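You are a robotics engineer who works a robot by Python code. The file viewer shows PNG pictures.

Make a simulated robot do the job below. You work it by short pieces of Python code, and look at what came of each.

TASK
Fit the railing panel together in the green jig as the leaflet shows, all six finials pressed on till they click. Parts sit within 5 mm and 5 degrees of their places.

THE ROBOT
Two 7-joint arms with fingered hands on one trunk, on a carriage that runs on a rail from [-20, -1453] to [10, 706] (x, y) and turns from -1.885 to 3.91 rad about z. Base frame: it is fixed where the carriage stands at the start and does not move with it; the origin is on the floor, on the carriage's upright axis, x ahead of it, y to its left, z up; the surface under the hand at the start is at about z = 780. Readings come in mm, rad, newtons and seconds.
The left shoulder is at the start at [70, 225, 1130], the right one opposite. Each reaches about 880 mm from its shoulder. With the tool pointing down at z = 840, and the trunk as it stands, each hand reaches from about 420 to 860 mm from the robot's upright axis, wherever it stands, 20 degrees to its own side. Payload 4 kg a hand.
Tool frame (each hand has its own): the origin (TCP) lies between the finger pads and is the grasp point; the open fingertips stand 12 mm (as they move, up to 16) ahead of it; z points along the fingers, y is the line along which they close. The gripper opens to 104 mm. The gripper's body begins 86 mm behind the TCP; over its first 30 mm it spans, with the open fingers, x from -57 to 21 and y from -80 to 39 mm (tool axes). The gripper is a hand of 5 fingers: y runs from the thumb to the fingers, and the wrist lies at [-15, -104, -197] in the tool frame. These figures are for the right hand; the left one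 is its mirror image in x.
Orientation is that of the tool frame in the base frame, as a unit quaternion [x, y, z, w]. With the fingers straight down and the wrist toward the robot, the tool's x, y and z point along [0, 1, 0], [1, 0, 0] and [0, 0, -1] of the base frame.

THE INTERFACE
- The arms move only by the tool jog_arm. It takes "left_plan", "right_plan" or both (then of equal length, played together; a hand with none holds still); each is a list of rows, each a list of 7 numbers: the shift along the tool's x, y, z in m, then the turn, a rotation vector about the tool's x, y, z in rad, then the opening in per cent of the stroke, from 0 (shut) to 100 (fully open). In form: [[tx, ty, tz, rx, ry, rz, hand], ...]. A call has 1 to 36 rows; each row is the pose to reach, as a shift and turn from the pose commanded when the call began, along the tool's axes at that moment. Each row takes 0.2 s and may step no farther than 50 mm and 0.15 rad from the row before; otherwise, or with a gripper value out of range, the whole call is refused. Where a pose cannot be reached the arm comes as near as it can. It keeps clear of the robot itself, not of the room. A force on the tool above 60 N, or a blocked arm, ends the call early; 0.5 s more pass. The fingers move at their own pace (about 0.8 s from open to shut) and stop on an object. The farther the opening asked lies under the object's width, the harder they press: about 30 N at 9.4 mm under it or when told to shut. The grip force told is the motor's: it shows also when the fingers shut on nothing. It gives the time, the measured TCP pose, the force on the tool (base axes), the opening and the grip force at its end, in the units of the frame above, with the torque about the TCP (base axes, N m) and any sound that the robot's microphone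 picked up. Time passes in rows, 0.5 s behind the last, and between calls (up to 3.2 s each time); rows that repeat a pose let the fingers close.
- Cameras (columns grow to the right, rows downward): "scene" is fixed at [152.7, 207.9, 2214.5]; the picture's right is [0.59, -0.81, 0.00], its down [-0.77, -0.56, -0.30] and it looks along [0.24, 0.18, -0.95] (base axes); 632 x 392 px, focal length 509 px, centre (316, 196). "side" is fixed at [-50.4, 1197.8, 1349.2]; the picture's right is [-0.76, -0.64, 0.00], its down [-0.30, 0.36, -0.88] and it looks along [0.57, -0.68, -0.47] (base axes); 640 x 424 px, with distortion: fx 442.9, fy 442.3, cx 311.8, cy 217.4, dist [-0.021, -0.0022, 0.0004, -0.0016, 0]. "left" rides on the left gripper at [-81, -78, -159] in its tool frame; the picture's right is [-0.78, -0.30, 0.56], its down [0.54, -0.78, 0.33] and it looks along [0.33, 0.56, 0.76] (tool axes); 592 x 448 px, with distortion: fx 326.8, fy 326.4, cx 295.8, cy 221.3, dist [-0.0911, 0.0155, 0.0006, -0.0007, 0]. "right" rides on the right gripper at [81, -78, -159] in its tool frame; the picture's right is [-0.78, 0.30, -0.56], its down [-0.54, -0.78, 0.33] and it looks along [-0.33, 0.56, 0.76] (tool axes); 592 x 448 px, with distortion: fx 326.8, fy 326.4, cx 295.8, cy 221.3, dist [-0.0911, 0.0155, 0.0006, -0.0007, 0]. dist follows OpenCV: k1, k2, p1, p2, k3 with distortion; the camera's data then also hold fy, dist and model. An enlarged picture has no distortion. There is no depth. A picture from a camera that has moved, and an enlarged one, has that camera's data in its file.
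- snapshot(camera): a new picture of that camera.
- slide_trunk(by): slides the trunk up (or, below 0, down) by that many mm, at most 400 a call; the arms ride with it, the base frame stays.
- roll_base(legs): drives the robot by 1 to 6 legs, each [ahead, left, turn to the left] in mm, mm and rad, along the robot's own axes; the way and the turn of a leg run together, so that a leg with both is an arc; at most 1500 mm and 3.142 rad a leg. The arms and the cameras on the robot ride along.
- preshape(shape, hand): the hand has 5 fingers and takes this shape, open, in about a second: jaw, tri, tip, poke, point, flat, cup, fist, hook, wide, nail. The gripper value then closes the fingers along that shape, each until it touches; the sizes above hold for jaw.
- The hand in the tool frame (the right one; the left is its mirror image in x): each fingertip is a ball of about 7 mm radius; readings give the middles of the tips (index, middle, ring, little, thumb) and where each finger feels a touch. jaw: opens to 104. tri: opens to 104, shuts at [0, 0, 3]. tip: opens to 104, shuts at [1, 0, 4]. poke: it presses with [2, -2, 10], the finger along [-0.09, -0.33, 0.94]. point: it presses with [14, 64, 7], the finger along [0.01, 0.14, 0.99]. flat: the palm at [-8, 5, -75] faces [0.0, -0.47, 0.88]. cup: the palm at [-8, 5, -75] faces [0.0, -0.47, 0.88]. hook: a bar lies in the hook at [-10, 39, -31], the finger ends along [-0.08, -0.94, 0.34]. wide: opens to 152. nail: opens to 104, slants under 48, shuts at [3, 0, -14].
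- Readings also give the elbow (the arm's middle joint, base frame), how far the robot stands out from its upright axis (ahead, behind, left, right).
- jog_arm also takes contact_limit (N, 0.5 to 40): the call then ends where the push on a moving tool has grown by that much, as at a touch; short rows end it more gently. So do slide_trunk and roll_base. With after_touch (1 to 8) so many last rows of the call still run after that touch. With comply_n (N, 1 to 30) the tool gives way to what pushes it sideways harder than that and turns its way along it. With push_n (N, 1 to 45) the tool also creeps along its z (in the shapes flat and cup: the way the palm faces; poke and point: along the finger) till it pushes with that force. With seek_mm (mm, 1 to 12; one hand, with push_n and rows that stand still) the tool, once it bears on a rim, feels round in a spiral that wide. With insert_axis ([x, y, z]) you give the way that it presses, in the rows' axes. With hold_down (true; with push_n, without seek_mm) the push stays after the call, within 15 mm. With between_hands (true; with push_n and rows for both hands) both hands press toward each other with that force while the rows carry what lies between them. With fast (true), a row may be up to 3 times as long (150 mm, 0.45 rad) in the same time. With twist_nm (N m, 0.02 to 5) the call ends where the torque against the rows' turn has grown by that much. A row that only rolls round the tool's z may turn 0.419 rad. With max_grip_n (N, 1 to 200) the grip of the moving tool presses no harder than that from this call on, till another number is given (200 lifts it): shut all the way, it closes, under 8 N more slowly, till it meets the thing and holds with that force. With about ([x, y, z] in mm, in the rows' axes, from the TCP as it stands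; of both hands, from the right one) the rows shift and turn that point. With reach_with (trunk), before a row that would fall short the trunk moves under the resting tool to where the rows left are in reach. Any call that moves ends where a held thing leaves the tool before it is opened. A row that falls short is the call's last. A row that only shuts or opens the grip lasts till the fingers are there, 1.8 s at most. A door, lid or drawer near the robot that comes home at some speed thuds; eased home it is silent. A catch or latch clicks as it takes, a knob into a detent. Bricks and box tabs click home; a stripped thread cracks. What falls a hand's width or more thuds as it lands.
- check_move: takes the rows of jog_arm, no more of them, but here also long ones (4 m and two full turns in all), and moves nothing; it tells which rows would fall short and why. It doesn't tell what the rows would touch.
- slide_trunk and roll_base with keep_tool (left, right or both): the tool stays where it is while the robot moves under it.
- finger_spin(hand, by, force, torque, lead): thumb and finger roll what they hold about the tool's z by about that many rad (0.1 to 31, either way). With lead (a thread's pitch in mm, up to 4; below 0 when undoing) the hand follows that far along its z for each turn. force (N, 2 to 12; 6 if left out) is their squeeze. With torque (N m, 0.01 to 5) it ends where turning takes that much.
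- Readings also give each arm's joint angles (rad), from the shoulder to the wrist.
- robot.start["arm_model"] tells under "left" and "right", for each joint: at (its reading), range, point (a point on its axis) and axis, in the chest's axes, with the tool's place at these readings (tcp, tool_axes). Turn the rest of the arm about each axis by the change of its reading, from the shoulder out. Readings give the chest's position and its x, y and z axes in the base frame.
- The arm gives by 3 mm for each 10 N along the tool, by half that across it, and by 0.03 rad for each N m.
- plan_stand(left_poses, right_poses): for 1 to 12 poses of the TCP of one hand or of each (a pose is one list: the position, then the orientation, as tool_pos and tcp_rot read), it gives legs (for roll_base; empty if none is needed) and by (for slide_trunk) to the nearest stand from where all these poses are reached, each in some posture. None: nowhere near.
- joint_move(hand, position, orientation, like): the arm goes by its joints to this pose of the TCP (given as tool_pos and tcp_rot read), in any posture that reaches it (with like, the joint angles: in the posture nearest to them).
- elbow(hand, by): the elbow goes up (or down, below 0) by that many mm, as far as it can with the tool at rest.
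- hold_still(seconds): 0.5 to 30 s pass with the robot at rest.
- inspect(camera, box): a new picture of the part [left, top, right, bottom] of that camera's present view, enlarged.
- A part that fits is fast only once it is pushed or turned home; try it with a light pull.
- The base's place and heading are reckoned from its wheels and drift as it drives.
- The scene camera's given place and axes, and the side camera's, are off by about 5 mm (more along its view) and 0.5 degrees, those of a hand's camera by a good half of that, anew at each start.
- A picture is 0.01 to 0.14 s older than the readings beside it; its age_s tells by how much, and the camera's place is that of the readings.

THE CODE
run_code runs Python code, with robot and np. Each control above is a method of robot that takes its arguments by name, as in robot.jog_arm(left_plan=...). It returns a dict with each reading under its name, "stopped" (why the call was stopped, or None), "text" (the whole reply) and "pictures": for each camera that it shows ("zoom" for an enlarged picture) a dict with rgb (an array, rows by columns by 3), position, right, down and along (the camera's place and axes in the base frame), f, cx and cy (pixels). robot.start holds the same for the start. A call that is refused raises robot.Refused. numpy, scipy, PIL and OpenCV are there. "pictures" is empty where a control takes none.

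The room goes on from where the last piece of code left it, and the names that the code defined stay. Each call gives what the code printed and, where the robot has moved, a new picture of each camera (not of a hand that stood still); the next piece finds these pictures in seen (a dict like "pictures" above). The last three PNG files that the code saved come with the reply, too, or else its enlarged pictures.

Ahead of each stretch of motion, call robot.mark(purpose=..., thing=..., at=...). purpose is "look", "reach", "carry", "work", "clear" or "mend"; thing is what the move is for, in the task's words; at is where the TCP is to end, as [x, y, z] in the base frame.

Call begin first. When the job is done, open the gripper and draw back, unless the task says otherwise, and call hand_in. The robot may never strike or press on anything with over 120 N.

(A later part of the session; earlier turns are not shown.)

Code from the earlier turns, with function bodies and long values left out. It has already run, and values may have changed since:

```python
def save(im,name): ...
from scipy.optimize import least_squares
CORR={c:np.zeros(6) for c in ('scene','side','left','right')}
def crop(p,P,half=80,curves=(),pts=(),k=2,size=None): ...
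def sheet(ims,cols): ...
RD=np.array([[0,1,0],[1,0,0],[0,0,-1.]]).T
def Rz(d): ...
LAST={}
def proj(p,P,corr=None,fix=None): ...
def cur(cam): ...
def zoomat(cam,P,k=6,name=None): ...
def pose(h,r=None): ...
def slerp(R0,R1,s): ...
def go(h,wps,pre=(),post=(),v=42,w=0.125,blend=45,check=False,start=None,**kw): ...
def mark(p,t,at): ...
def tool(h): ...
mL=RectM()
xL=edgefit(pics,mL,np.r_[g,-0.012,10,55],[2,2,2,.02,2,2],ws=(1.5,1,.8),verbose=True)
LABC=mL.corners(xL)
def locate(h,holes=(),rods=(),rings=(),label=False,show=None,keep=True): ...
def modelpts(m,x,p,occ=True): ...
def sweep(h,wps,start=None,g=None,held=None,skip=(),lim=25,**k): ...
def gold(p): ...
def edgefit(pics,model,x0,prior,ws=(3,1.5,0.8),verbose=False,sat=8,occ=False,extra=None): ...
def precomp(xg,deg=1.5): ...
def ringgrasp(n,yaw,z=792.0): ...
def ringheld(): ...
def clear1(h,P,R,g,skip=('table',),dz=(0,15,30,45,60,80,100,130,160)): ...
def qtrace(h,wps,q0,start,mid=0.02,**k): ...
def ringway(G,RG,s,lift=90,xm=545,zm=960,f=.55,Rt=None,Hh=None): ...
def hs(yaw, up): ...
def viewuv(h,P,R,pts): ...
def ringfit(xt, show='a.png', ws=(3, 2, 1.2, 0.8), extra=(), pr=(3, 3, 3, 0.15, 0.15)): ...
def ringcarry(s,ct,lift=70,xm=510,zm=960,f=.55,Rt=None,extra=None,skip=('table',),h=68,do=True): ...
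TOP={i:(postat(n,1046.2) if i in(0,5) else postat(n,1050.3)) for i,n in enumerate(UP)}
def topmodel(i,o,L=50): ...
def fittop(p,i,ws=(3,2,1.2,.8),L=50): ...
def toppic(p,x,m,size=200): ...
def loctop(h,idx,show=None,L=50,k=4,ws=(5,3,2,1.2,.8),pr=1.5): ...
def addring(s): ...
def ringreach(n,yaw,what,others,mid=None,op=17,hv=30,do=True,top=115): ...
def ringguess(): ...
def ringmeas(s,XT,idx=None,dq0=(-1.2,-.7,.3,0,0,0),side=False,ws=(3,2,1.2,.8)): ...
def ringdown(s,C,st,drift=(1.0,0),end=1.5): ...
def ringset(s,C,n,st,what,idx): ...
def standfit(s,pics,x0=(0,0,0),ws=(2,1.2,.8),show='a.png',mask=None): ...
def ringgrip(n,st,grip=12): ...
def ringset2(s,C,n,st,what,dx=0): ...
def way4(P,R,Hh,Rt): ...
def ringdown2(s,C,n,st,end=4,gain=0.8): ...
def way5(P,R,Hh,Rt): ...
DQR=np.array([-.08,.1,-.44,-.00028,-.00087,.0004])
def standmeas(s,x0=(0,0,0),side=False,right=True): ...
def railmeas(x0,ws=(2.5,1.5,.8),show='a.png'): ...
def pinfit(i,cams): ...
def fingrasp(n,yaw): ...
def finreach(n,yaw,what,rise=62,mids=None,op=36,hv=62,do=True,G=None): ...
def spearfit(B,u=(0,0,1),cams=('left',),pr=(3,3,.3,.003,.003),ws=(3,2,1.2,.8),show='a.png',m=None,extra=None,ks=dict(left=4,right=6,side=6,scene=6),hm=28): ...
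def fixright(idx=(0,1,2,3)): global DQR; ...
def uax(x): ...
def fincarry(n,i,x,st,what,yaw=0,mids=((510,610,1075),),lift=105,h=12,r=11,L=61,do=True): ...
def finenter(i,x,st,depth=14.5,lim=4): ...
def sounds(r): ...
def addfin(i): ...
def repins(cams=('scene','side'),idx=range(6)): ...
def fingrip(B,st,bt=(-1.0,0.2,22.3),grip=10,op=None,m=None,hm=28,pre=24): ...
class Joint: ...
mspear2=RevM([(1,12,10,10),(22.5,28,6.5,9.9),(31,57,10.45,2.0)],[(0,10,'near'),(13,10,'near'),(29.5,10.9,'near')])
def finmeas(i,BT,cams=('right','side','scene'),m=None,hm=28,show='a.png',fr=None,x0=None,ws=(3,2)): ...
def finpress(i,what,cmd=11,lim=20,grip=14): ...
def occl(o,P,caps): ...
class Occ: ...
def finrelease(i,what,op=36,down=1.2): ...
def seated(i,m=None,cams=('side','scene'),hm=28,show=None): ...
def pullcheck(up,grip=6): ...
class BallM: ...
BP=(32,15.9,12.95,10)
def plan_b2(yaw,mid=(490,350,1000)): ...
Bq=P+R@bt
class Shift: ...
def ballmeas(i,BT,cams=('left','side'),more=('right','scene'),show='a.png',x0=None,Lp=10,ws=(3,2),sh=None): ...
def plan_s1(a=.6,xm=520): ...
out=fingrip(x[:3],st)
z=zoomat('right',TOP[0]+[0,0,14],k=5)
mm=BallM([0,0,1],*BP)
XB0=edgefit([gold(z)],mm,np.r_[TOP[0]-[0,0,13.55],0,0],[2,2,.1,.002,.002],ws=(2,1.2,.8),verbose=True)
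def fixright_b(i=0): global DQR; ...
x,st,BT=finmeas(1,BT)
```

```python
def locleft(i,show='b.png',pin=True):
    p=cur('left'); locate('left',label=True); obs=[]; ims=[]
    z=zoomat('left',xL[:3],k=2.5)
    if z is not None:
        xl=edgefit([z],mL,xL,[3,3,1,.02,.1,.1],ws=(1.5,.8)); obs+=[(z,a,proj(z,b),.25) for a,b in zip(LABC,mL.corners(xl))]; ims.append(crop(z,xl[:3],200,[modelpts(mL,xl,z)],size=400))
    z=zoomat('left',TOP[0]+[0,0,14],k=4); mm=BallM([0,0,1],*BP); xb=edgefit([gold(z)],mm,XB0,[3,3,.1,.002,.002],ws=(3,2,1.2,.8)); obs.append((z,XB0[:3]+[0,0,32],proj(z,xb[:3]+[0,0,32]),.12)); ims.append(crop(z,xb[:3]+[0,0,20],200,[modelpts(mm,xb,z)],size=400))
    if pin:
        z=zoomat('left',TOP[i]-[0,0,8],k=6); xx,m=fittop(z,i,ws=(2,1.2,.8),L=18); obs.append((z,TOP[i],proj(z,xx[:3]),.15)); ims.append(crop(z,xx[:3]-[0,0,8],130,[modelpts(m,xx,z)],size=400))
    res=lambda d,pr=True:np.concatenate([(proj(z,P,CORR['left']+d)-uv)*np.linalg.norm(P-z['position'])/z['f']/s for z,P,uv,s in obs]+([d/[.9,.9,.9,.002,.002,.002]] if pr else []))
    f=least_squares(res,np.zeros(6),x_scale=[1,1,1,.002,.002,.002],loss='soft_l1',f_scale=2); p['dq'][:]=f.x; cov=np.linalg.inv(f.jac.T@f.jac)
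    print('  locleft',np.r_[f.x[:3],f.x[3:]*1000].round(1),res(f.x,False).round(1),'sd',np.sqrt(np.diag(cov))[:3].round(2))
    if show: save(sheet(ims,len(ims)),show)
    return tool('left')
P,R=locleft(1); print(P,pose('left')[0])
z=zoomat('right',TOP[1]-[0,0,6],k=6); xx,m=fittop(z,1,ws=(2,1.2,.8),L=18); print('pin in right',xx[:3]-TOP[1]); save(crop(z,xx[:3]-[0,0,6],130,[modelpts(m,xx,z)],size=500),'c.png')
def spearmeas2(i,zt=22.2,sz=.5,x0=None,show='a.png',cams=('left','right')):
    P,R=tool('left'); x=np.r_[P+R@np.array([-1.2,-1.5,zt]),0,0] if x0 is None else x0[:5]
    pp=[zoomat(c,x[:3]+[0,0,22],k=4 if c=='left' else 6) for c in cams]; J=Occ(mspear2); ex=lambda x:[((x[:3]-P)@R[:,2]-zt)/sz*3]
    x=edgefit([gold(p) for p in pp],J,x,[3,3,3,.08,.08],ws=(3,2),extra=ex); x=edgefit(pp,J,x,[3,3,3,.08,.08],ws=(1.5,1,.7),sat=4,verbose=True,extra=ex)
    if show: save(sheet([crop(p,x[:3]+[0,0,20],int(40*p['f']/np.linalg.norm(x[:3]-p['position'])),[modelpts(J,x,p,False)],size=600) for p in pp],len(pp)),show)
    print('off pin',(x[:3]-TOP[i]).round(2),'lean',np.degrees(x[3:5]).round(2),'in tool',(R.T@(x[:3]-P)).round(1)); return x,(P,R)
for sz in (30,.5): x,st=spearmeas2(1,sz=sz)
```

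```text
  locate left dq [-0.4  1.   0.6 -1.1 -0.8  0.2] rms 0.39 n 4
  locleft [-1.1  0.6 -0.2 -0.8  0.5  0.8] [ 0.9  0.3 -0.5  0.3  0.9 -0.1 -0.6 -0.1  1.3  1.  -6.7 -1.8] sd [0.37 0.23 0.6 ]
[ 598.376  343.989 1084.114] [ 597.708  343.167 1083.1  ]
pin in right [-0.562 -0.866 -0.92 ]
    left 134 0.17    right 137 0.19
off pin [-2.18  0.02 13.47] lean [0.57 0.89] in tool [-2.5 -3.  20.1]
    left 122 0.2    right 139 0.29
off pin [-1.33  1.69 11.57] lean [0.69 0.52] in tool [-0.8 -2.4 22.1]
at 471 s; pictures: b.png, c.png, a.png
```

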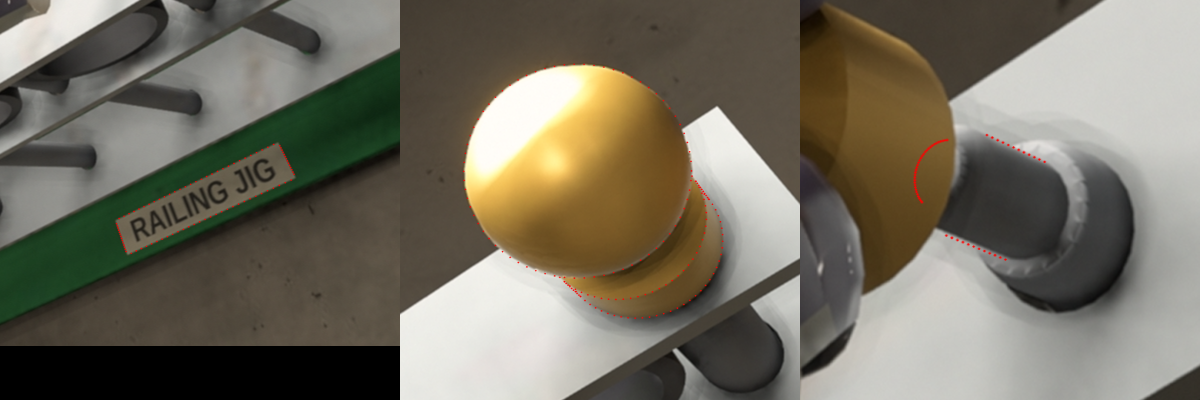

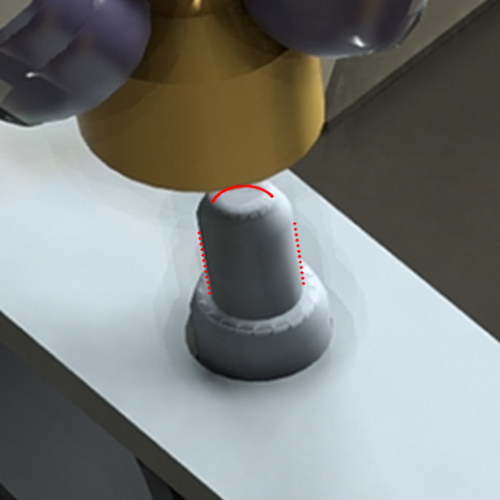

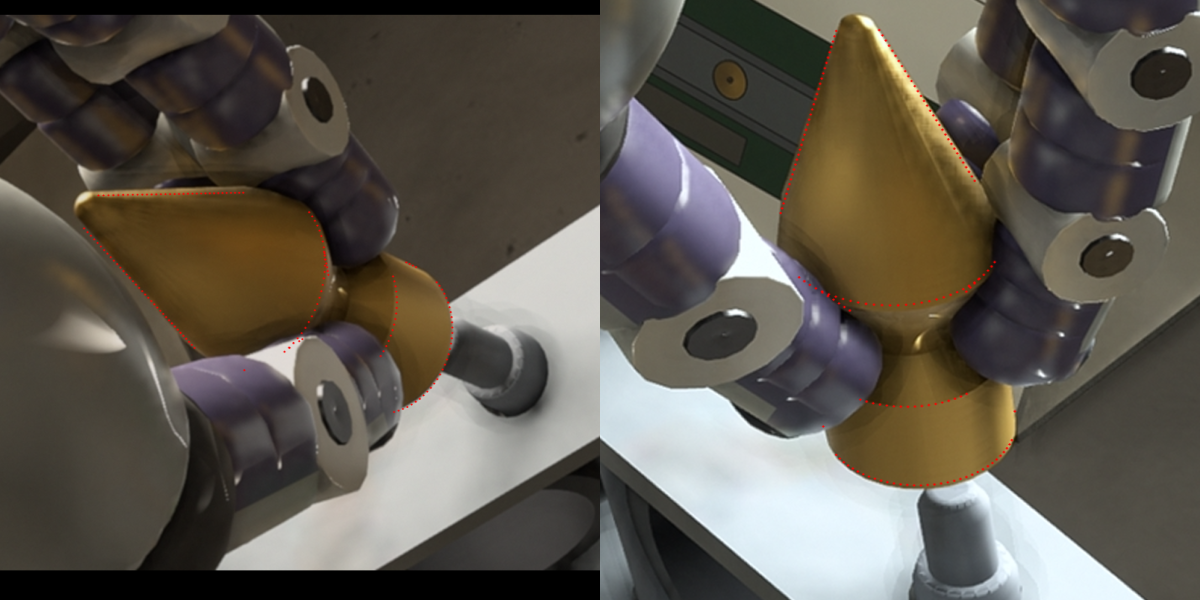

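```python
P,R=locleft(1,pin=False,show=None)
xa,st=spearmeas2(1,sz=30,show=None); xb,st=spearmeas2(1,sz=.5,zt=22.3,show=None); x=0.25*xa+0.75*xb; x[3:5]=xa[3:5]*.5+xb[3:5]*.5; print(x[:3]-TOP[1])
BT=(st[1].T@(x[:3]-st[0]),st[1].T@uax(x)); ZT=BT[0][2]
r=finenter(1,x,st,depth=11.5); print(sounds(r),LAST['left_fingertips'])
fixright_b(); P,R=locleft(1,pin=False,show=None)
x,st=spearmeas2(1,sz=.5,zt=ZT,x0=np.r_[P+R@BT[0],0,0])
```

```text
locate left dq [-0.5  0.9  0.4 -1.1 -0.8  0.3] rms 0.33 n 4
  locleft [-0.5  0.6  0.3 -1.4 -0.7  0.5] [ 0.4  0.  -0.4  0.4  0.3 -0.2 -0.5  0.1 -0.  -0.1] sd [0.35 0.27 0.65]
    left 142 0.13    right 137 0.17
off pin [-2.3   0.82 13.19] lean [ 0.65 -0.21] in tool [-1.7 -3.3 19.8]
    left 130 0.21    right 137 0.17
off pin [-1.19  1.78 10.8 ] lean [0.8  0.25] in tool [-0.7 -2.4 22.3]
[-1.469  1.537 11.396]
left t=473.4 P=[ 599.7  341.  1061.2] tilt=[ 1.46 -5.03 -3.06] F=[-0.3  0.4 -0.2] Tq=[0.01 0.   0.04] w=7.0 grip=10.5 err=[ 0.  -1.5  0.6] [2. 4. 1.]
   q [ 1.552  0.202 -1.372  1.628  0.841 -1.604  1.272] elbow [ 412.4  667.7 1187.5] chest z 1190.9 stopped: None
   > left_touch: [[-5.6, 6.7, 1.0], [5.3, 8.6, 10.1], -, -, [0.6, -7.3, 3.5]]
   > left joints allow a turn about the tool's z of: [2.618, -1.745]
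[] [[-9.3, 7.3, 4.8], [9.6, 11.4, 4.0], [24.7, -4.7, -66.1], [37.2, -4.6, -69.9], [1.0, -11.5, 2.9]]
  ball0 shift in right cam [ 0.01  0.06 -0.01]
  locate left dq [-0.5 -0.2  0.3 -0.1 -1.7 -0.8] rms 0.28 n 4
  locleft [-0.4 -1.1 -0.1 -1.  -1.9  0.1] [ 0.3  0.3 -0.5  0.1  0.4  0.1 -0.5 -0.1  0.1 -0.3] sd [0.31 0.27 0.64]
    left 141 0.24    right 121 0.16
off pin [ -0.29  -0.08 -11.26] lean [ 0.79 -0.04] in tool [-0.9 -2.8 21.6]
at 473 s; pictures: scene, left, side, a.png
```

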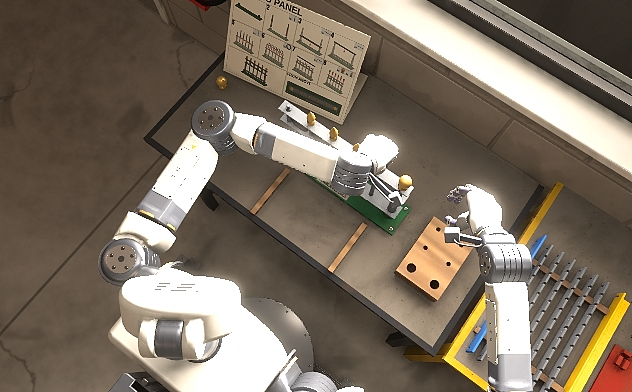

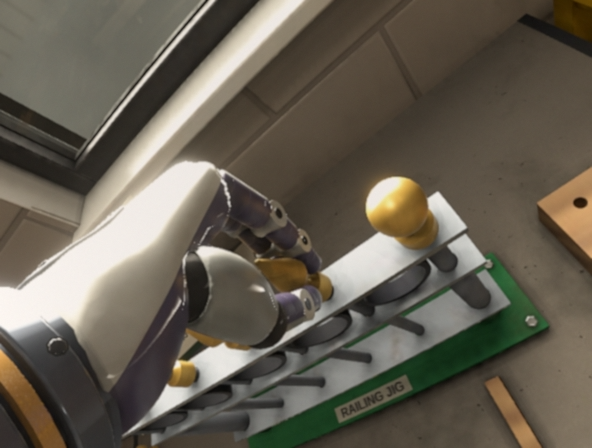

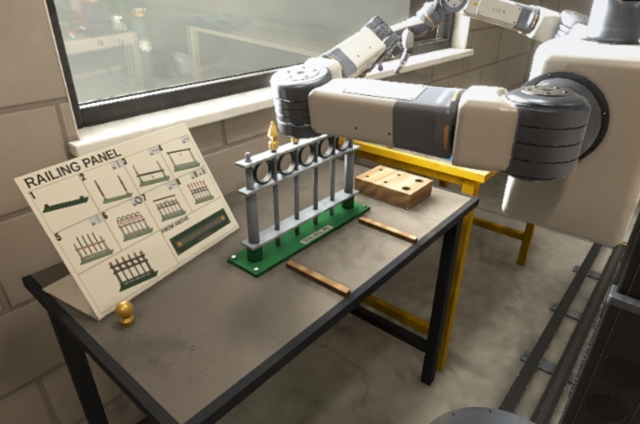

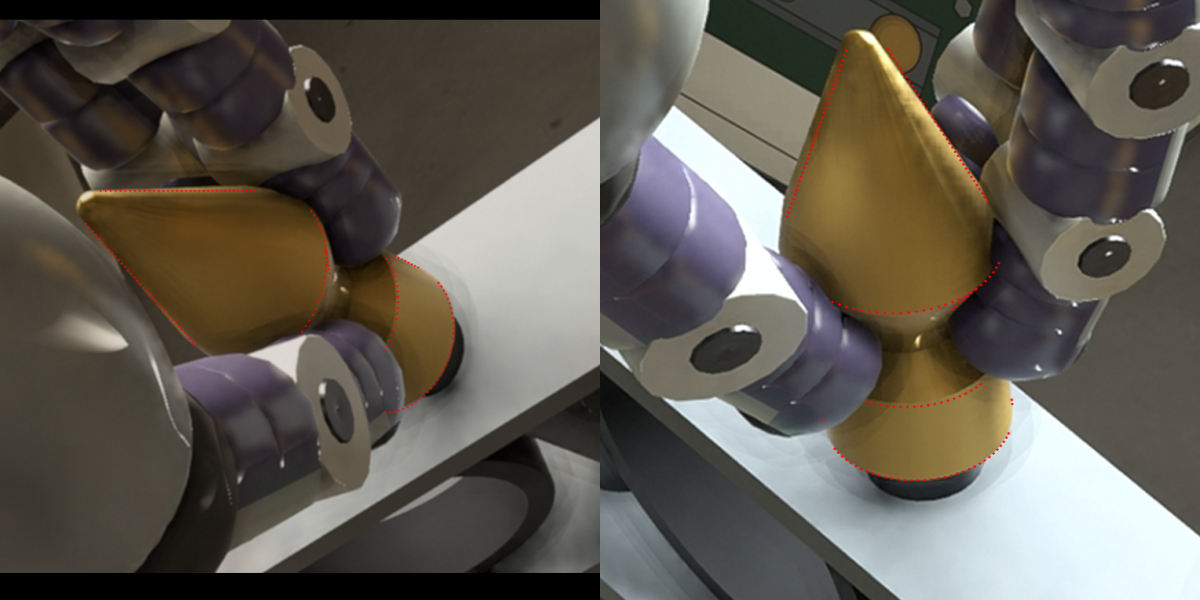

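```python
z0=pose('left')[0][2]
r=finpress(1,'spear finial',cmd=15.5,lim=24,grip=14); print(LAST['left_fingertips'],z0-pose('left')[0][2])
fixright_b()
def spear_r(i,show='a.png',dz=-13.3):
    z=zoomat('right',TOP[i]+[0,0,8],k=6); J=Occ(mspear2); x=edgefit([gold(z)],J,np.r_[TOP[i]+[0,0,dz],0,0],[.15,.15,3,.02,.02],ws=(3,2)); x=edgefit([z],J,x,[.15,.15,3,.02,.02],ws=(1.5,1,.7),sat=4,verbose=True)
    save(crop(z,x[:3]+[0,0,20],int(40*z['f']/np.linalg.norm(x[:3]-z['position'])),[modelpts(J,x,z,False)],size=600),show); print('off pin',(x[:3]-TOP[i]).round(2),np.degrees(x[3:5]).round(2)); return x
x=spear_r(1)
```

```text
left t=475.7 P=[ 598.5  339.6 1058.4] tilt=[ 1.05 -5.92 -3.06] F=[-1.6  1.3 20.7] Tq=[ 0.01 -0.01  0.05] w=6.5 grip=13.9 err=[-1.1 -2.6 13.1] [ -9. -17.   1.]
   q [ 1.538  0.204 -1.374  1.634  0.817 -1.593  1.283] elbow [ 409.8  666.5 1184.7] chest z 1189.7 stopped: None
   > left_touch: [[-6.9, 6.7, 3.7], [6.6, 9.3, 9.6], -, -, [1.3, -6.2, 5.9]]
   > left joints allow a turn about the tool's z of: [2.618, -1.745]
   > heard: snap
SOUND [('heard', 'snap'), 'heard: snap']
[[-9.1, 5.9, 3.6], [10.4, 10.3, 3.5], [24.7, -4.7, -66.1], [37.2, -4.6, -69.9], [1.4, -11.7, 1.8]] 2.7999999999999545
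  ball0 shift in right cam [-0.09  0.68 -0.01]
    right 120 0.16
off pin [  0.14  -0.15 -13.67] [1.18 1.74]
at 476 s; pictures: scene, side, a.png
```

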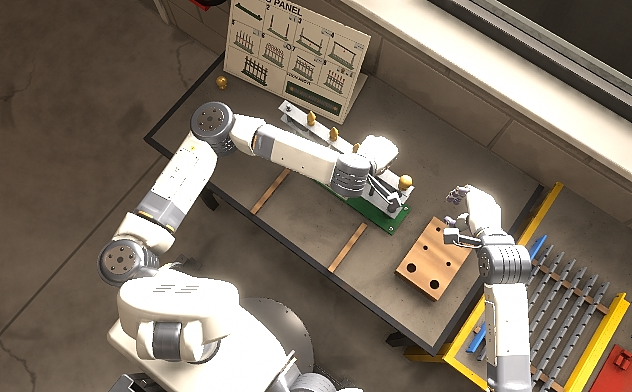

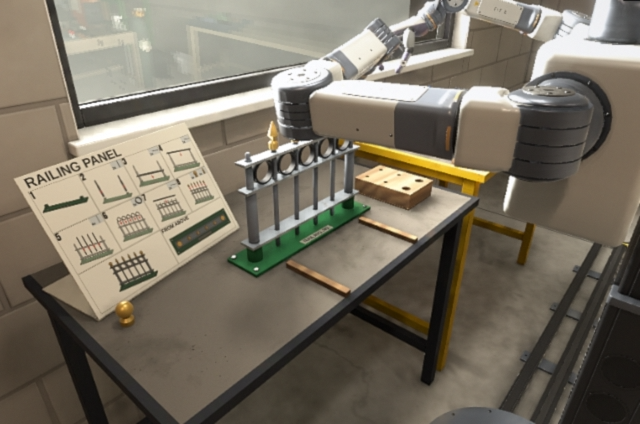

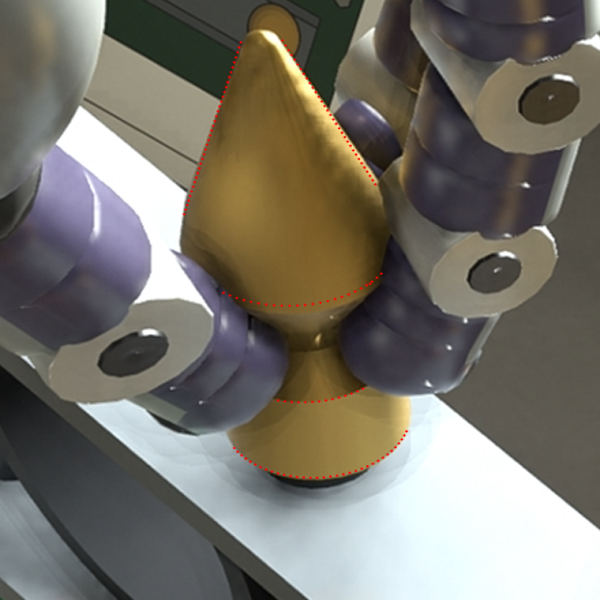

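```python
r=pullcheck(16.5); fixright_b(); x=spear_r(1,dz=-12)
```

```text
left t=477.8 P=[ 599.   341.7 1060.2] tilt=[ 1.3  -5.03 -3.06] F=[-1.1 -0.7 -2.8] Tq=[ 0.04  0.07 -0.02] w=4.8 grip=5.8 err=[  0.2   1.3 -15. ] [ 7. 17.  0.]
   q [ 1.552  0.206 -1.381  1.63   0.843 -1.595  1.279] elbow [ 411.5  666.2 1193.5] chest z 1192.0 stopped: None
   > left_mean force: [-0.75, -0.51, -3.21]
   > left_touch: [[-5.8, 7.3, -1.2], [5.2, 9.1, 8.3], -, -, [1.2, -7.2, 3.1]]
   > left joints allow a turn about the tool's z of: [2.618, -1.745]
mean force [-0.75, -0.51, -3.21] [] rose 1.7999999999999545
  ball0 shift in right cam [ 0.31 -1.57 -0.01]
    right 134 0.14
off pin [ -0.08  -0.02 -11.64] [1.36 2.01]
at 478 s; pictures: scene, side, a.png
```

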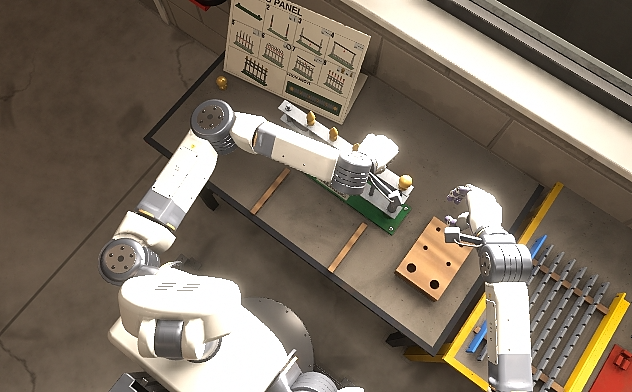

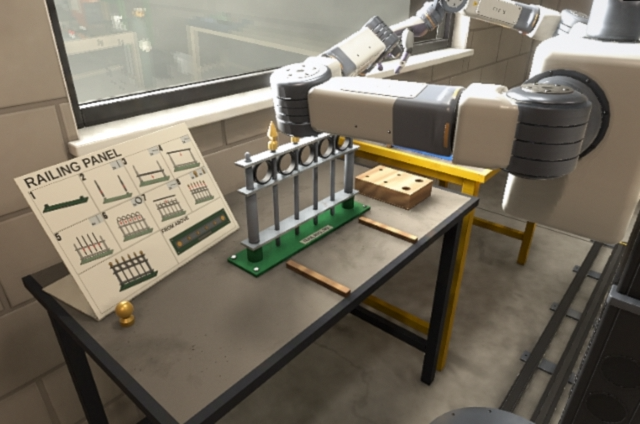

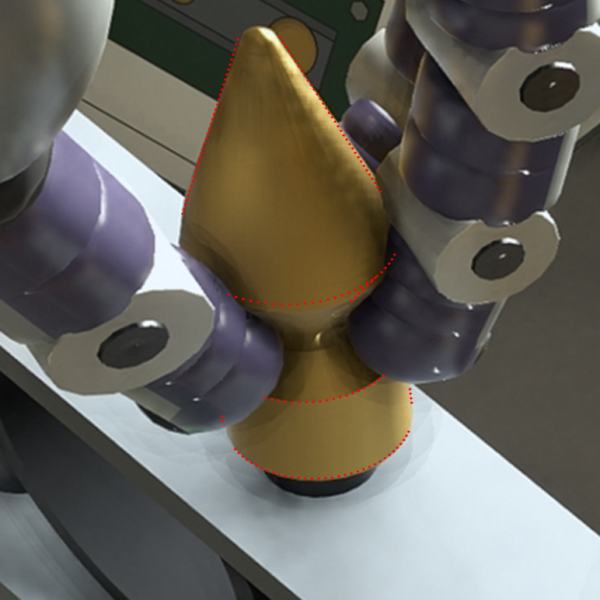

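```python
finrelease(1,'spear finial',down=3.5)
CB1=np.array([636.6,926.3,812.4]); P0,R0=tool('left')
def plan_b1(yaw):
    RG=Rz(yaw)@RD; G=CB1-RG@np.array([0,0,3.2])
    return [(P0+[0,0,62],R0,None,20),(np.array([545,430,1150.]),slerp(R0,RG,.4),46,40),(np.array([535,690,1110.]),slerp(R0,RG,.8),46,44),(G+[-25,-15,135],RG,46,38),(G+[0,0,48],RG,46,14)],G,RG
for yaw in(0,-15,-30):
    wp,G,RG=plan_b1(yaw); print('yaw',yaw); sweep('left',wp,start=(P0,R0),lim=50,blend=45); t=qtrace('left',wp,LAST['left_joint angles'],(P0,R0),blend=45,mid=.005); print('min margin',t[:,7].min().round(2),'max step',np.abs(np.diff(t[:,:7],axis=0)).max().round(2),t[-1].round(2))
    print(clear1('left',G,RG,48,skip=('table','b1')))
    c=go('left',wp+[(G,RG,46,40)],start=(P0,R0),check=True)
```

```text
left t=479.2 P=[ 598.2  340.1 1060. ] tilt=[ 1.22 -5.27 -3.06] F=[-0.8 -1.   3.1] Tq=[ 0.01 -0.01 -0.03] w=6.6 grip=5.8 err=[-0.9 -1.8  3.4] [-3. -6.  2.]
   q [ 1.548  0.204 -1.382  1.632  0.838 -1.593  1.283] elbow [ 410.   666.9 1186.6] chest z 1192.0 stopped: None
   > left_touch: [[-5.8, 7.2, -0.1], [5.0, 8.0, 8.4], -, -, [0.0, -7.2, 3.8]]
   > left joints allow a turn about the tool's z of: [2.618, -1.745]
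left t=481.0 P=[ 599.6  340.9 1059.1] tilt=[ 1.3  -5.18 -3.14] F=[-0.3  0.1  0.2] Tq=[ 0.02 -0.01 -0.02] w=37.3 grip=0.2 err=[ 1.4  0.8 -0.9] [ 1.  1. -1.]
   q [ 1.546  0.204 -1.384  1.632  0.836 -1.592  1.283] elbow [ 412.1  669.  1185.5] chest z 1192.0 stopped: None
   > left_mean force: [-0.09, 0.09, 0.8]
   > left joints allow a turn about the tool's z of: [2.618, -1.745]
yaw 0
27 rows; clearances: {'pick1': (12.7, 0, [0, -26, 3, 8]), 'ring2': (37.4, 0, [0, -26, 3, 8]), 'ring1': (37.2, 0, [-9, 26, 4, 8]), 'railT': (19.0, 0, [0, -26, 3, 8]), 'fin2': (25.7, 0, [39, 0, -52, 8]), 'fin0': (42.1, 1, [-9, 26, 4, 8]), 'fin1': (5.9, 0, [0, -26, 3, 8]), 'fin3': (39.2, 7, [-9, 31, 4, 8]), 'fin4': (33.1, 9, [-9, 31, 4, 8]), 'b1': (33.2, 26, [0, -31, 3, 8]), 'leaf': (46.6, 26, [9, 40, -15, 8])}
min margin 0.33 max step 0.13 [   1.18    1.16   -1.39    1.16    1.51   -0.69   -0.01    1.12  221.14  919.45 1135.6   532.21  941.28 1060.82]
{'leaf': 23}
28 rows: every row is in reach
left fingertips at the last pose, as now bent (base frame): [[664.0, 918.0, 812.0], [664.0, 936.0, 812.0], [631.0, 952.0, 872.0], [630.0, 964.0, 878.0], [611.0, 927.0, 813.0]]
yaw -15
27 rows; clearances: {'pick1': (12.7, 0, [0, -26, 3, 8]), 'ring2': (37.4, 0, [0, -26, 3, 8]), 'ring1': (37.2, 0, [-9, 26, 4, 8]), 'railT': (19.0, 0, [0, -26, 3, 8]), 'fin2': (25.7, 0, [39, 0, -52, 8]), 'fin0': (42.1, 1, [-9, 26, 4, 8]), 'fin1': (5.9, 0, [0, -26, 3, 8]), 'fin3': (40.0, 7, [-9, 31, 4, 8]), 'fin4': (33.8, 9, [9, 31, 4, 8]), 'b1': (33.2, 26, [0, -31, 3, 8]), 'leaf': (46.8, 26, [9, 31, 4, 8])}
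min margin 0.38 max step 0.14 [   1.12    1.11   -1.27    1.02    1.77   -0.79   -0.53    0.98  230.14  912.54 1123.9   539.66  967.79 1060.83]
{'leaf': 24}
28 rows: every row is in reach
left fingertips at the last pose, as now bent (base frame): [[661.0, 912.0, 812.0], [666.0, 929.0, 812.0], [638.0, 953.0, 872.0], [640.0, 965.0, 878.0], [612.0, 934.0, 813.0]]
yaw -30
27 rows; clearances: {'pick1': (12.8, 0, [0, -26, 3, 8]), 'ring2': (37.4, 0, [0, -26, 3, 8]), 'ring1': (37.2, 0, [-9, 26, 4, 8]), 'railT': (19.0, 0, [0, -26, 3, 8]), 'fin2': (25.8, 0, [39, 0, -52, 8]), 'fin0': (42.1, 1, [-9, 26, 4, 8]), 'fin1': (5.9, 0, [0, -26, 3, 8]), 'fin3': (40.1, 7, [9, 31, 4, 8]), 'fin4': (32.7, 9, [9, 31, 4, 8]), 'b1': (33.2, 26, [0, -31, 3, 8]), 'leaf': (48.7, 26, [9, 31, 4, 8])}
min margin 0.4 max step 0.16 [   1.1     1.02   -1.14    0.82    1.9    -0.99   -0.96    0.79  251.43  897.26 1111.66  553.72  991.47 1060.83]
{'leaf': 26}
28 rows: every row is in reach
left fingertips at the last pose, as now bent (base frame): [[656.0, 906.0, 812.0], [665.0, 922.0, 812.0], [645.0, 952.0, 872.0], [650.0, 963.0, 878.0], [615.0, 941.0, 813.0]]
at 481 s; pictures: scene, left, side
```

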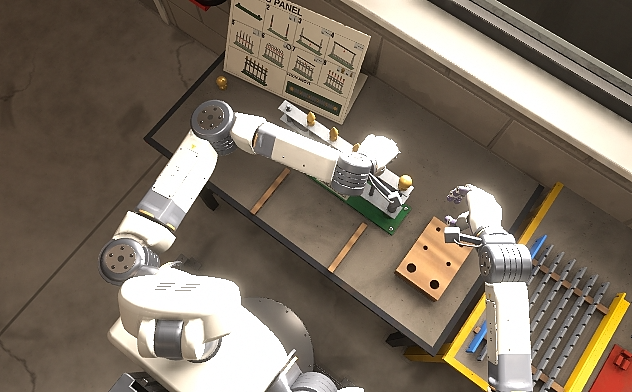

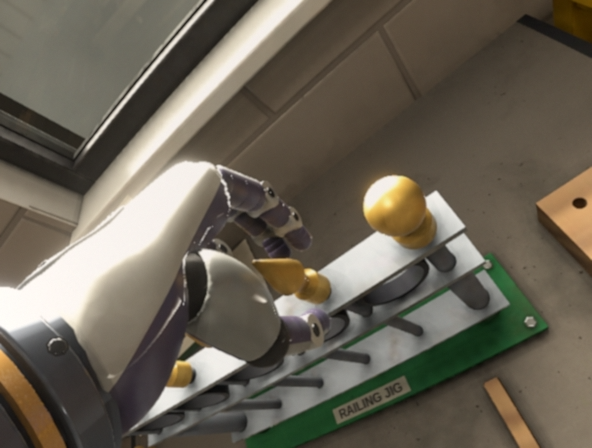

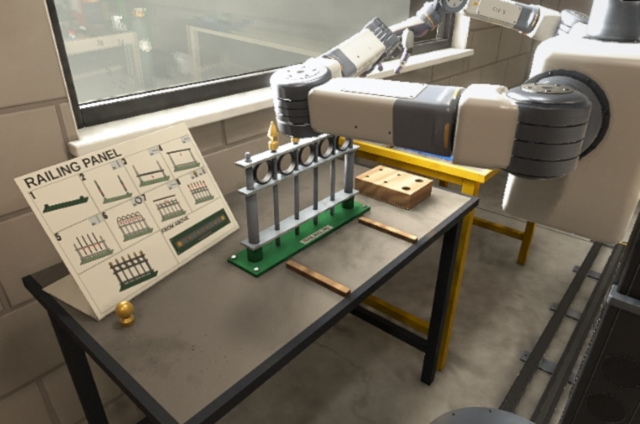

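```python
wp,G,RG=plan_b1(-10); wp[0]=(P0+[0,0,72],R0,None,20); sweep('left',wp,start=(P0,R0),lim=50,blend=45)
mark('reach','ball finial',G); r=go('left',wp,start=(P0,R0)); st=tool('left'); P,R=st
mbu=BallM([0,0,1],*BP); x=spearfit(CB1-[0,0,31.9],m=mbu,hm=24,show='b.png'); print(x,'ball in tool',R.T@(x[:3]+[0,0,32]-P),P,pose('left')[0])
x2=spearfit(CB1-[0,0,31.9],m=BallM([0,0,1],*BP),hm=24,cams=('side',),show='c.png'); print(x2)
repins(); ims=seated(1); save(sheet(ims,2),'a.png')
```

```text
27 rows; clearances: {'pick1': (12.9, 0, [0, -26, 3, 8]), 'ring2': (37.7, 0, [0, -26, 3, 8]), 'ring1': (37.5, 0, [-9, 26, 4, 8]), 'railT': (19.3, 0, [0, -26, 3, 8]), 'fin2': (25.9, 0, [39, 0, -52, 8]), 'fin0': (42.2, 0, [-9, 26, 4, 8]), 'fin1': (5.9, 0, [0, -26, 3, 8]), 'fin3': (40.2, 8, [-9, 31, 4, 8]), 'fin4': (33.6, 9, [9, 31, 4, 8]), 'b1': (33.2, 26, [0, -31, 3, 8]), 'leaf': (46.6, 26, [9, 31, 4, 8])}
left t=486.9 P=[637.8 926.1 863.6] tilt=[ -0.08  -0.08 -10.12] F=[0.1 0.6 0.4] Tq=[0.03 0.01 0.02] w=45.9 grip=0.2 err=[ 1.2 -0.2  0. ] [-2. -1. -2.]
   q [ 1.059  1.11  -1.162  1.054  1.63  -0.798 -0.372] elbow [ 225.3  914.5 1116.2] chest z 1189.9 stopped: None
   > left joints allow a turn about the tool's z of: [0.698, -2.269]
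    left 126 0.11
[637.014 927.482 780.412  -0.001  -0.   ] ball in tool [ 0.05  -1.145 52.03 ] [638.043 927.237 864.444] [637.772 926.083 863.6  ]
    side 147 0.22
[636.867 926.249 780.41    0.      0.   ]
5 [ 0.02 -0.01  0.01] 
    side 161 0.21    scene 195 0.16
finial 1 base off pin top [ -0.15   0.6  -13.27] lean [0.74 0.53]
at 487 s; pictures: scene, left, side, b.png, c.png, a.png
```

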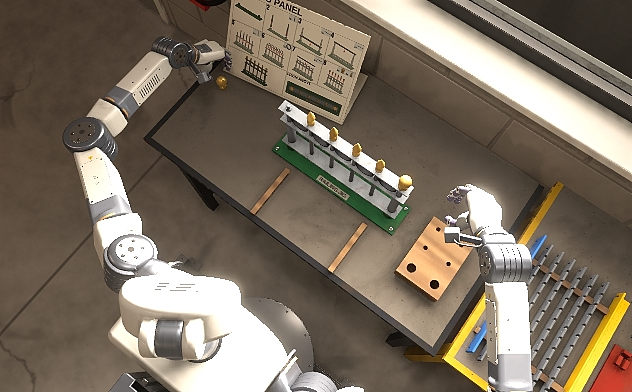

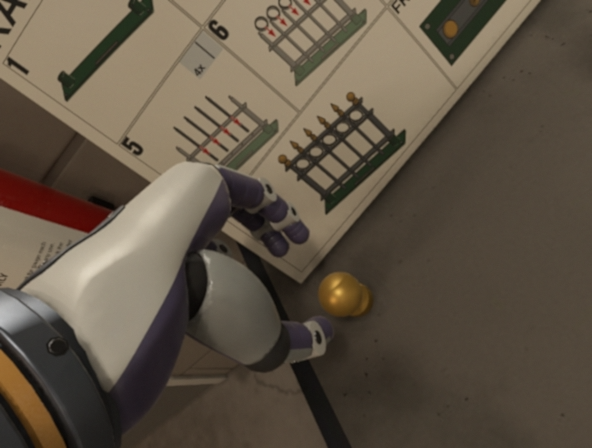

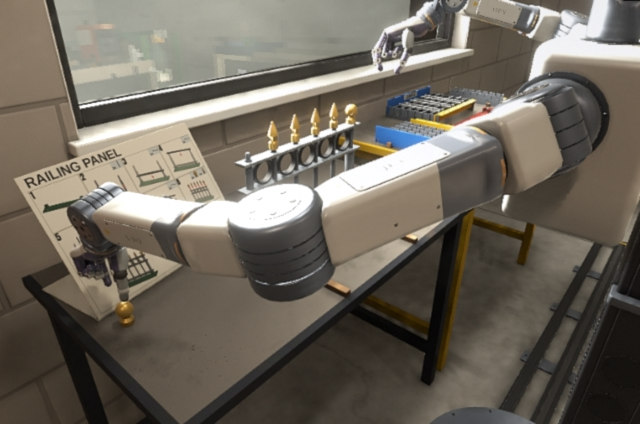

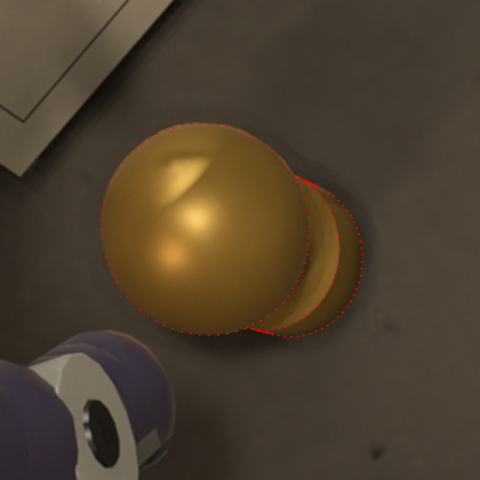

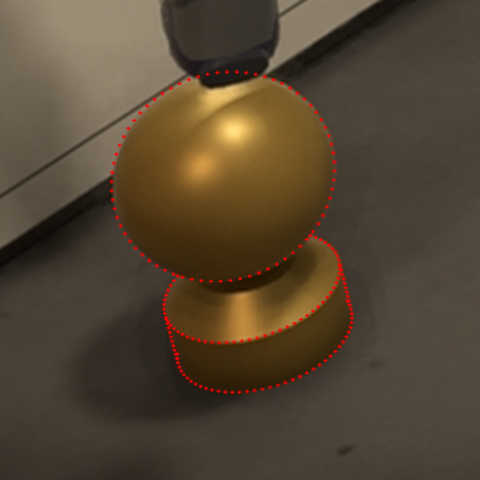

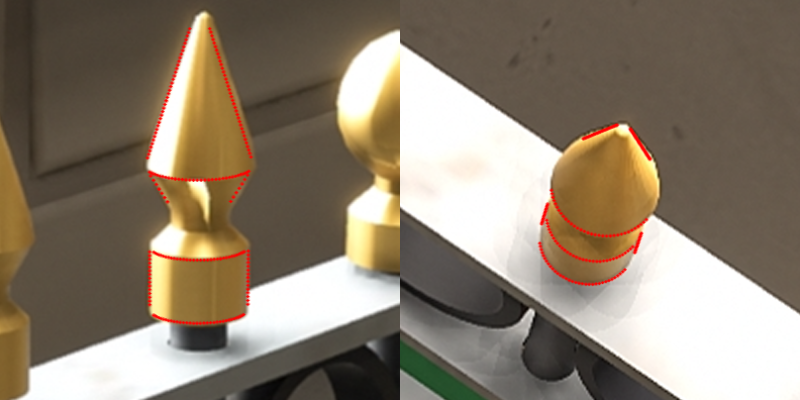

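```python
P0,R0=st; C=x[:3]+[0,0,32]; G=C-R0@np.array([0,0,3.3])
r=go('left',[(np.r_[G[:2],P0[2]-18],R0,46,9),(G+[0,0,10],R0,46,9),(G,R0,46,6)],start=(P0,R0),blend=6,contact_limit=2.5)
P,R=tool('left'); x=spearfit(x[:3],m=BallM([0,0,1],*BP),hm=24); print('ball in tool',R.T@(x[:3]+[0,0,32]-P),P,pose('left')[0],LAST['left_fingertips'])
```

```text
left t=489.5 P=[636.6 926.2 814.1] tilt=[ -0.08  -0.08 -10.12] F=[ 0.1  0.7 -0.2] Tq=[0.   0.04 0.02] w=45.9 grip=0.1 err=[-0.4 -1.3 -1.6] [-1.  0.  3.]
   q [ 0.97   1.058 -1.145  0.979  1.665 -0.716 -0.443] elbow [ 233.3  905.1 1093.5] chest z 1189.9 stopped: None
   > left joints allow a turn about the tool's z of: [0.524, -2.094]
    left 138 0.13
ball in tool [0.233 0.154 1.819] [636.656 926.256 814.092] [636.572 926.183 814.1  ] [[-9.2, 30.4, 3.4], [8.0, 30.9, 4.1], [24.4, -6.5, -55.1], [36.0, -8.5, -61.7], [0.1, -30.7, 2.4]]
at 490 s; pictures: scene, left, side, a.png
```

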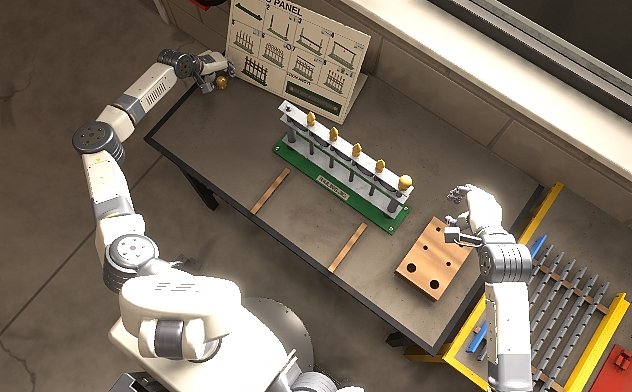

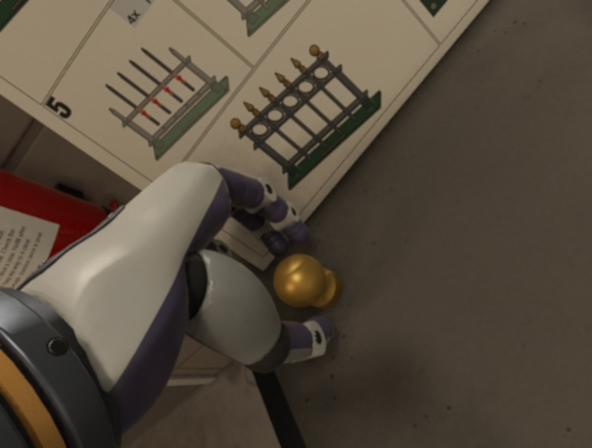

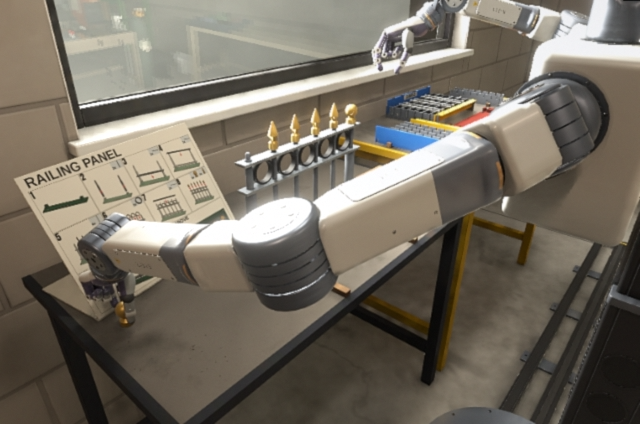

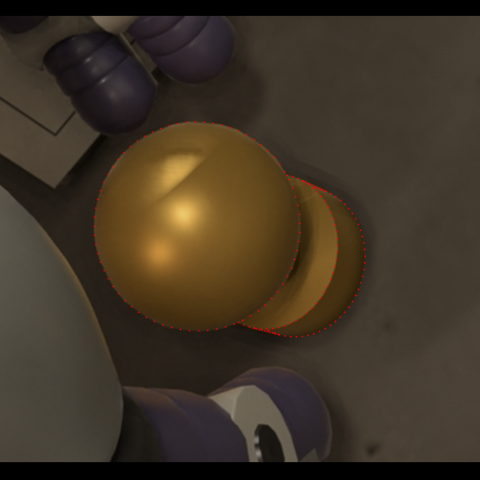

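```python
P0,R0=P.copy(),R.copy()
r=go('left',[(P0+[0,0,1.7],R0,36)],post=[0,0],start=(P0,R0),max_grip_n=12); print(LAST['left_fingertips'])
st=tool('left'); P,R=st; x=spearfit(x[:3],m=Occ(BallM([0,0,1],*BP)),hm=24,pr=(3,3,1,.08,.08),cams=('left',)); print('ball in tool',R.T@(x[:3]+32*uax(x)-P),'lean',np.degrees(x[3:5]))
for yaw in (-10,0):
    BT=fincarry('b1',5,x,st,'ball finial',yaw=yaw,mids=((575,800,1075),),lift=110,r=16,L=48,do=False)
```

```text
left t=491.8 P=[636.9 926.4 816.5] tilt=[ -0.08  -0.08 -10.12] F=[0.4 0.3 0.2] Tq=[ 0.03  0.05 -0.03] w=22.1 grip=12.3 err=[0.2 0.1 0.7] [-1.  1. -1.]
   q [ 0.976  1.058 -1.145  0.979  1.663 -0.721 -0.443] elbow [ 232.6  903.3 1094. ] chest z 1189.9 stopped: None
   > left_mean force: [-0.1, -0.17, 0.42]
   > left_touch: [[-7.6, 12.4, 3.9], [7.4, 13.8, 3.9], -, -, [0.8, -15.2, 3.5]]
   > left joints allow a turn about the tool's z of: [0.524, -2.269]
[[-9.0, 18.2, 4.0], [8.8, 17.3, 4.2], [24.9, -7.8, -61.5], [35.9, -7.0, -67.6], [0.3, -19.8, 3.0]]
    left 110 0.06
ball in tool [-0.171 -0.871  4.621] lean [-0.33   0.153]
21 rows; clearances: {'leaf': (37.3, 0, [0, -1, 25, 16]), 'postL': (6.3, 20, [0, -1, 25, 16]), 'railT': (25.2, 20, [0, -1, 25, 16]), 'ring5': (39.6, 20, [0, -1, 25, 16])}
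min margin 0.55 [   1.51    0.92   -1.17    1.79    1.21   -1.41    0.66    0.6   296.15  875.36 1183.23  504.43  657.36 1292.47]
21 rows: every row is in reach
left fingertips at the last pose, as now bent (base frame): [[620.0, 613.0, 1090.0], [623.0, 631.0, 1090.0], [601.0, 651.0, 1156.0], [603.0, 662.0, 1162.0], [584.0, 629.0, 1091.0]]
21 rows; clearances: {'leaf': (37.3, 0, [0, -1, 25, 16]), 'postL': (6.3, 20, [0, -1, 25, 16]), 'railT': (25.2, 20, [0, -1, 25, 16]), 'ring5': (39.6, 20, [0, -1, 25, 16])}
min margin 0.47 [   1.54    0.89   -1.21    1.81    1.13   -1.49    0.86    0.52  302.39  869.96 1188.94  500.23  639.79 1292.47]
21 rows: every row is in reach
left fingertips at the last pose, as now bent (base frame): [[622.0, 616.0, 1090.0], [622.0, 634.0, 1090.0], [597.0, 650.0, 1156.0], [597.0, 661.0, 1162.0], [584.0, 625.0, 1091.0]]
at 492 s; pictures: scene, left, side, a.png
```

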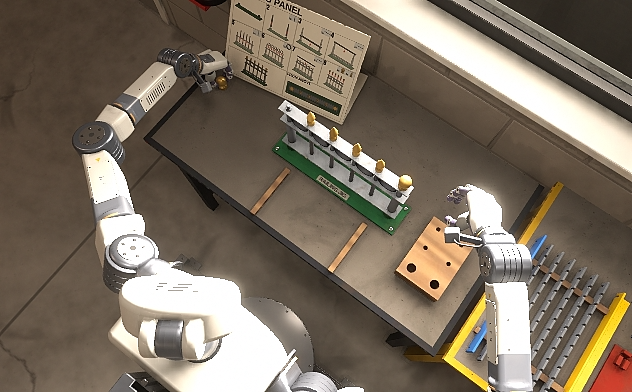

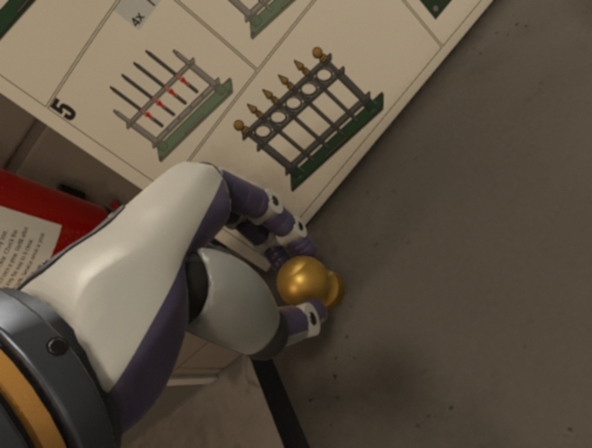

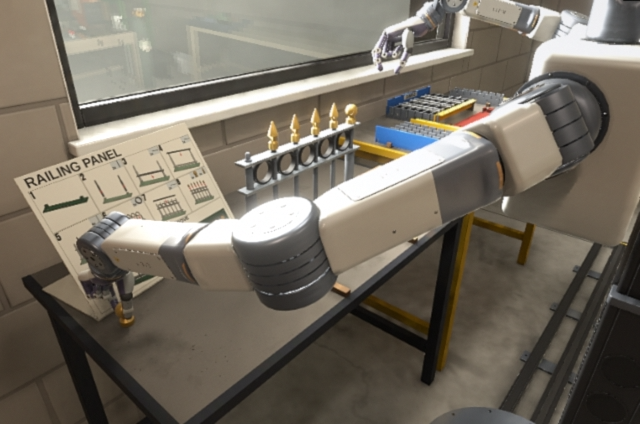

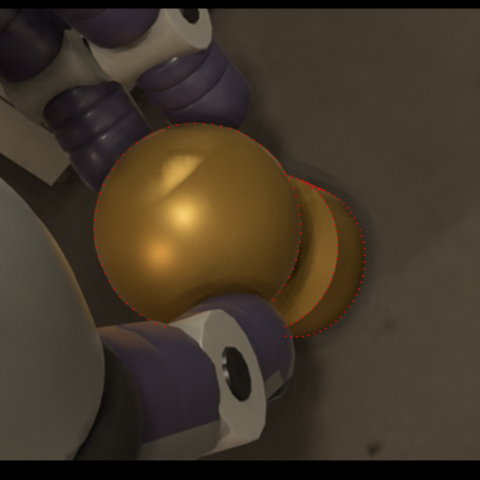

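```python
fixright.key=None; fixright([5]); 
z=zoomat('right',TOP[5]-[0,0,6],k=6); xx,m=fittop(z,5,ws=(2,1.2,.8),L=12); D5=xx[:3]-TOP[5]; print('pin5 in right',D5); im0=crop(z,TOP[5],100,[modelpts(m,xx,z)],size=440)
z=zoomat('right',TOP[0]+[0,0,14],k=5); XB0=edgefit([gold(z)],BallM([0,0,1],*BP),np.r_[TOP[0]-[0,0,13.55],0,0],[2,2,.1,.002,.002],ws=(2,1.2,.8)); print(XB0[:3]-TOP[0])
z=zoomat('right',TOP[4]+[0,0,14],k=6); XS4=edgefit([gold(z)],mspear2,np.r_[TOP[4]-[0,0,13.4],0,0],[2,2,.1,.002,.002],ws=(2,1.2,.8)); print(XS4[:3]-TOP[4])
BT=fincarry('b1',5,x,st,'ball finial',yaw=-10,mids=((575,800,1075),),lift=110,r=16,L=48)
P,R=tool('left'); Bq=P+R@BT[0]; ims=[im0]
for c,k in(('left',3),('right',6),('side',6),('scene',6)):
    z=zoomat(c,Bq+[0,0,10],k=k)
    if z is not None: ims.append(crop(z,Bq+[0,0,10],int(55*z['f']/np.linalg.norm(Bq-z['position'])),[modelpts(BallM([0,0,1],*BP),np.r_[Bq,0,0],z,False)],size=440))
save(sheet(ims,3),'a.png')
```

```text
locate right dq [-0.4 -0.5  0.2  0.9 -0.4  0.4] rms 0.33 n 4
  fixright [-0.4 -0.6  0.1  0.9 -0.4  0.3] rms 0.19 4
Traceback (most recent call last):
  File "code224", line 2, in <module>
    z=zoomat('right',TOP[5]-[0,0,6],k=6); xx,m=fittop(z,5,ws=(2,1.2,.8),L=12); D5=xx[:3]-TOP[5]; print('pin5 in right',D5); im0=crop(z,TOP[5],100,[modelpts(m,xx,z)],size=440)
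                                               ~~~~~~^^^^^^^^^^^^^^^^^^^^^^^^
  File "code111", line 8, in fittop
    o,_=campose(p); m=topmodel(i,o,L); v=TOP[i]-o; v/=np.linalg.norm(v)
        ~~~~~~~^^^
  File "code18", line 5, in campose
    c=CORR[p['cam']] if corr is None else corr
           ~^^^^^^^
TypeError: 'NoneType' object is not subscriptable
at 492 s; pictures: 1932_zoom.png, 1933_zoom.png
```

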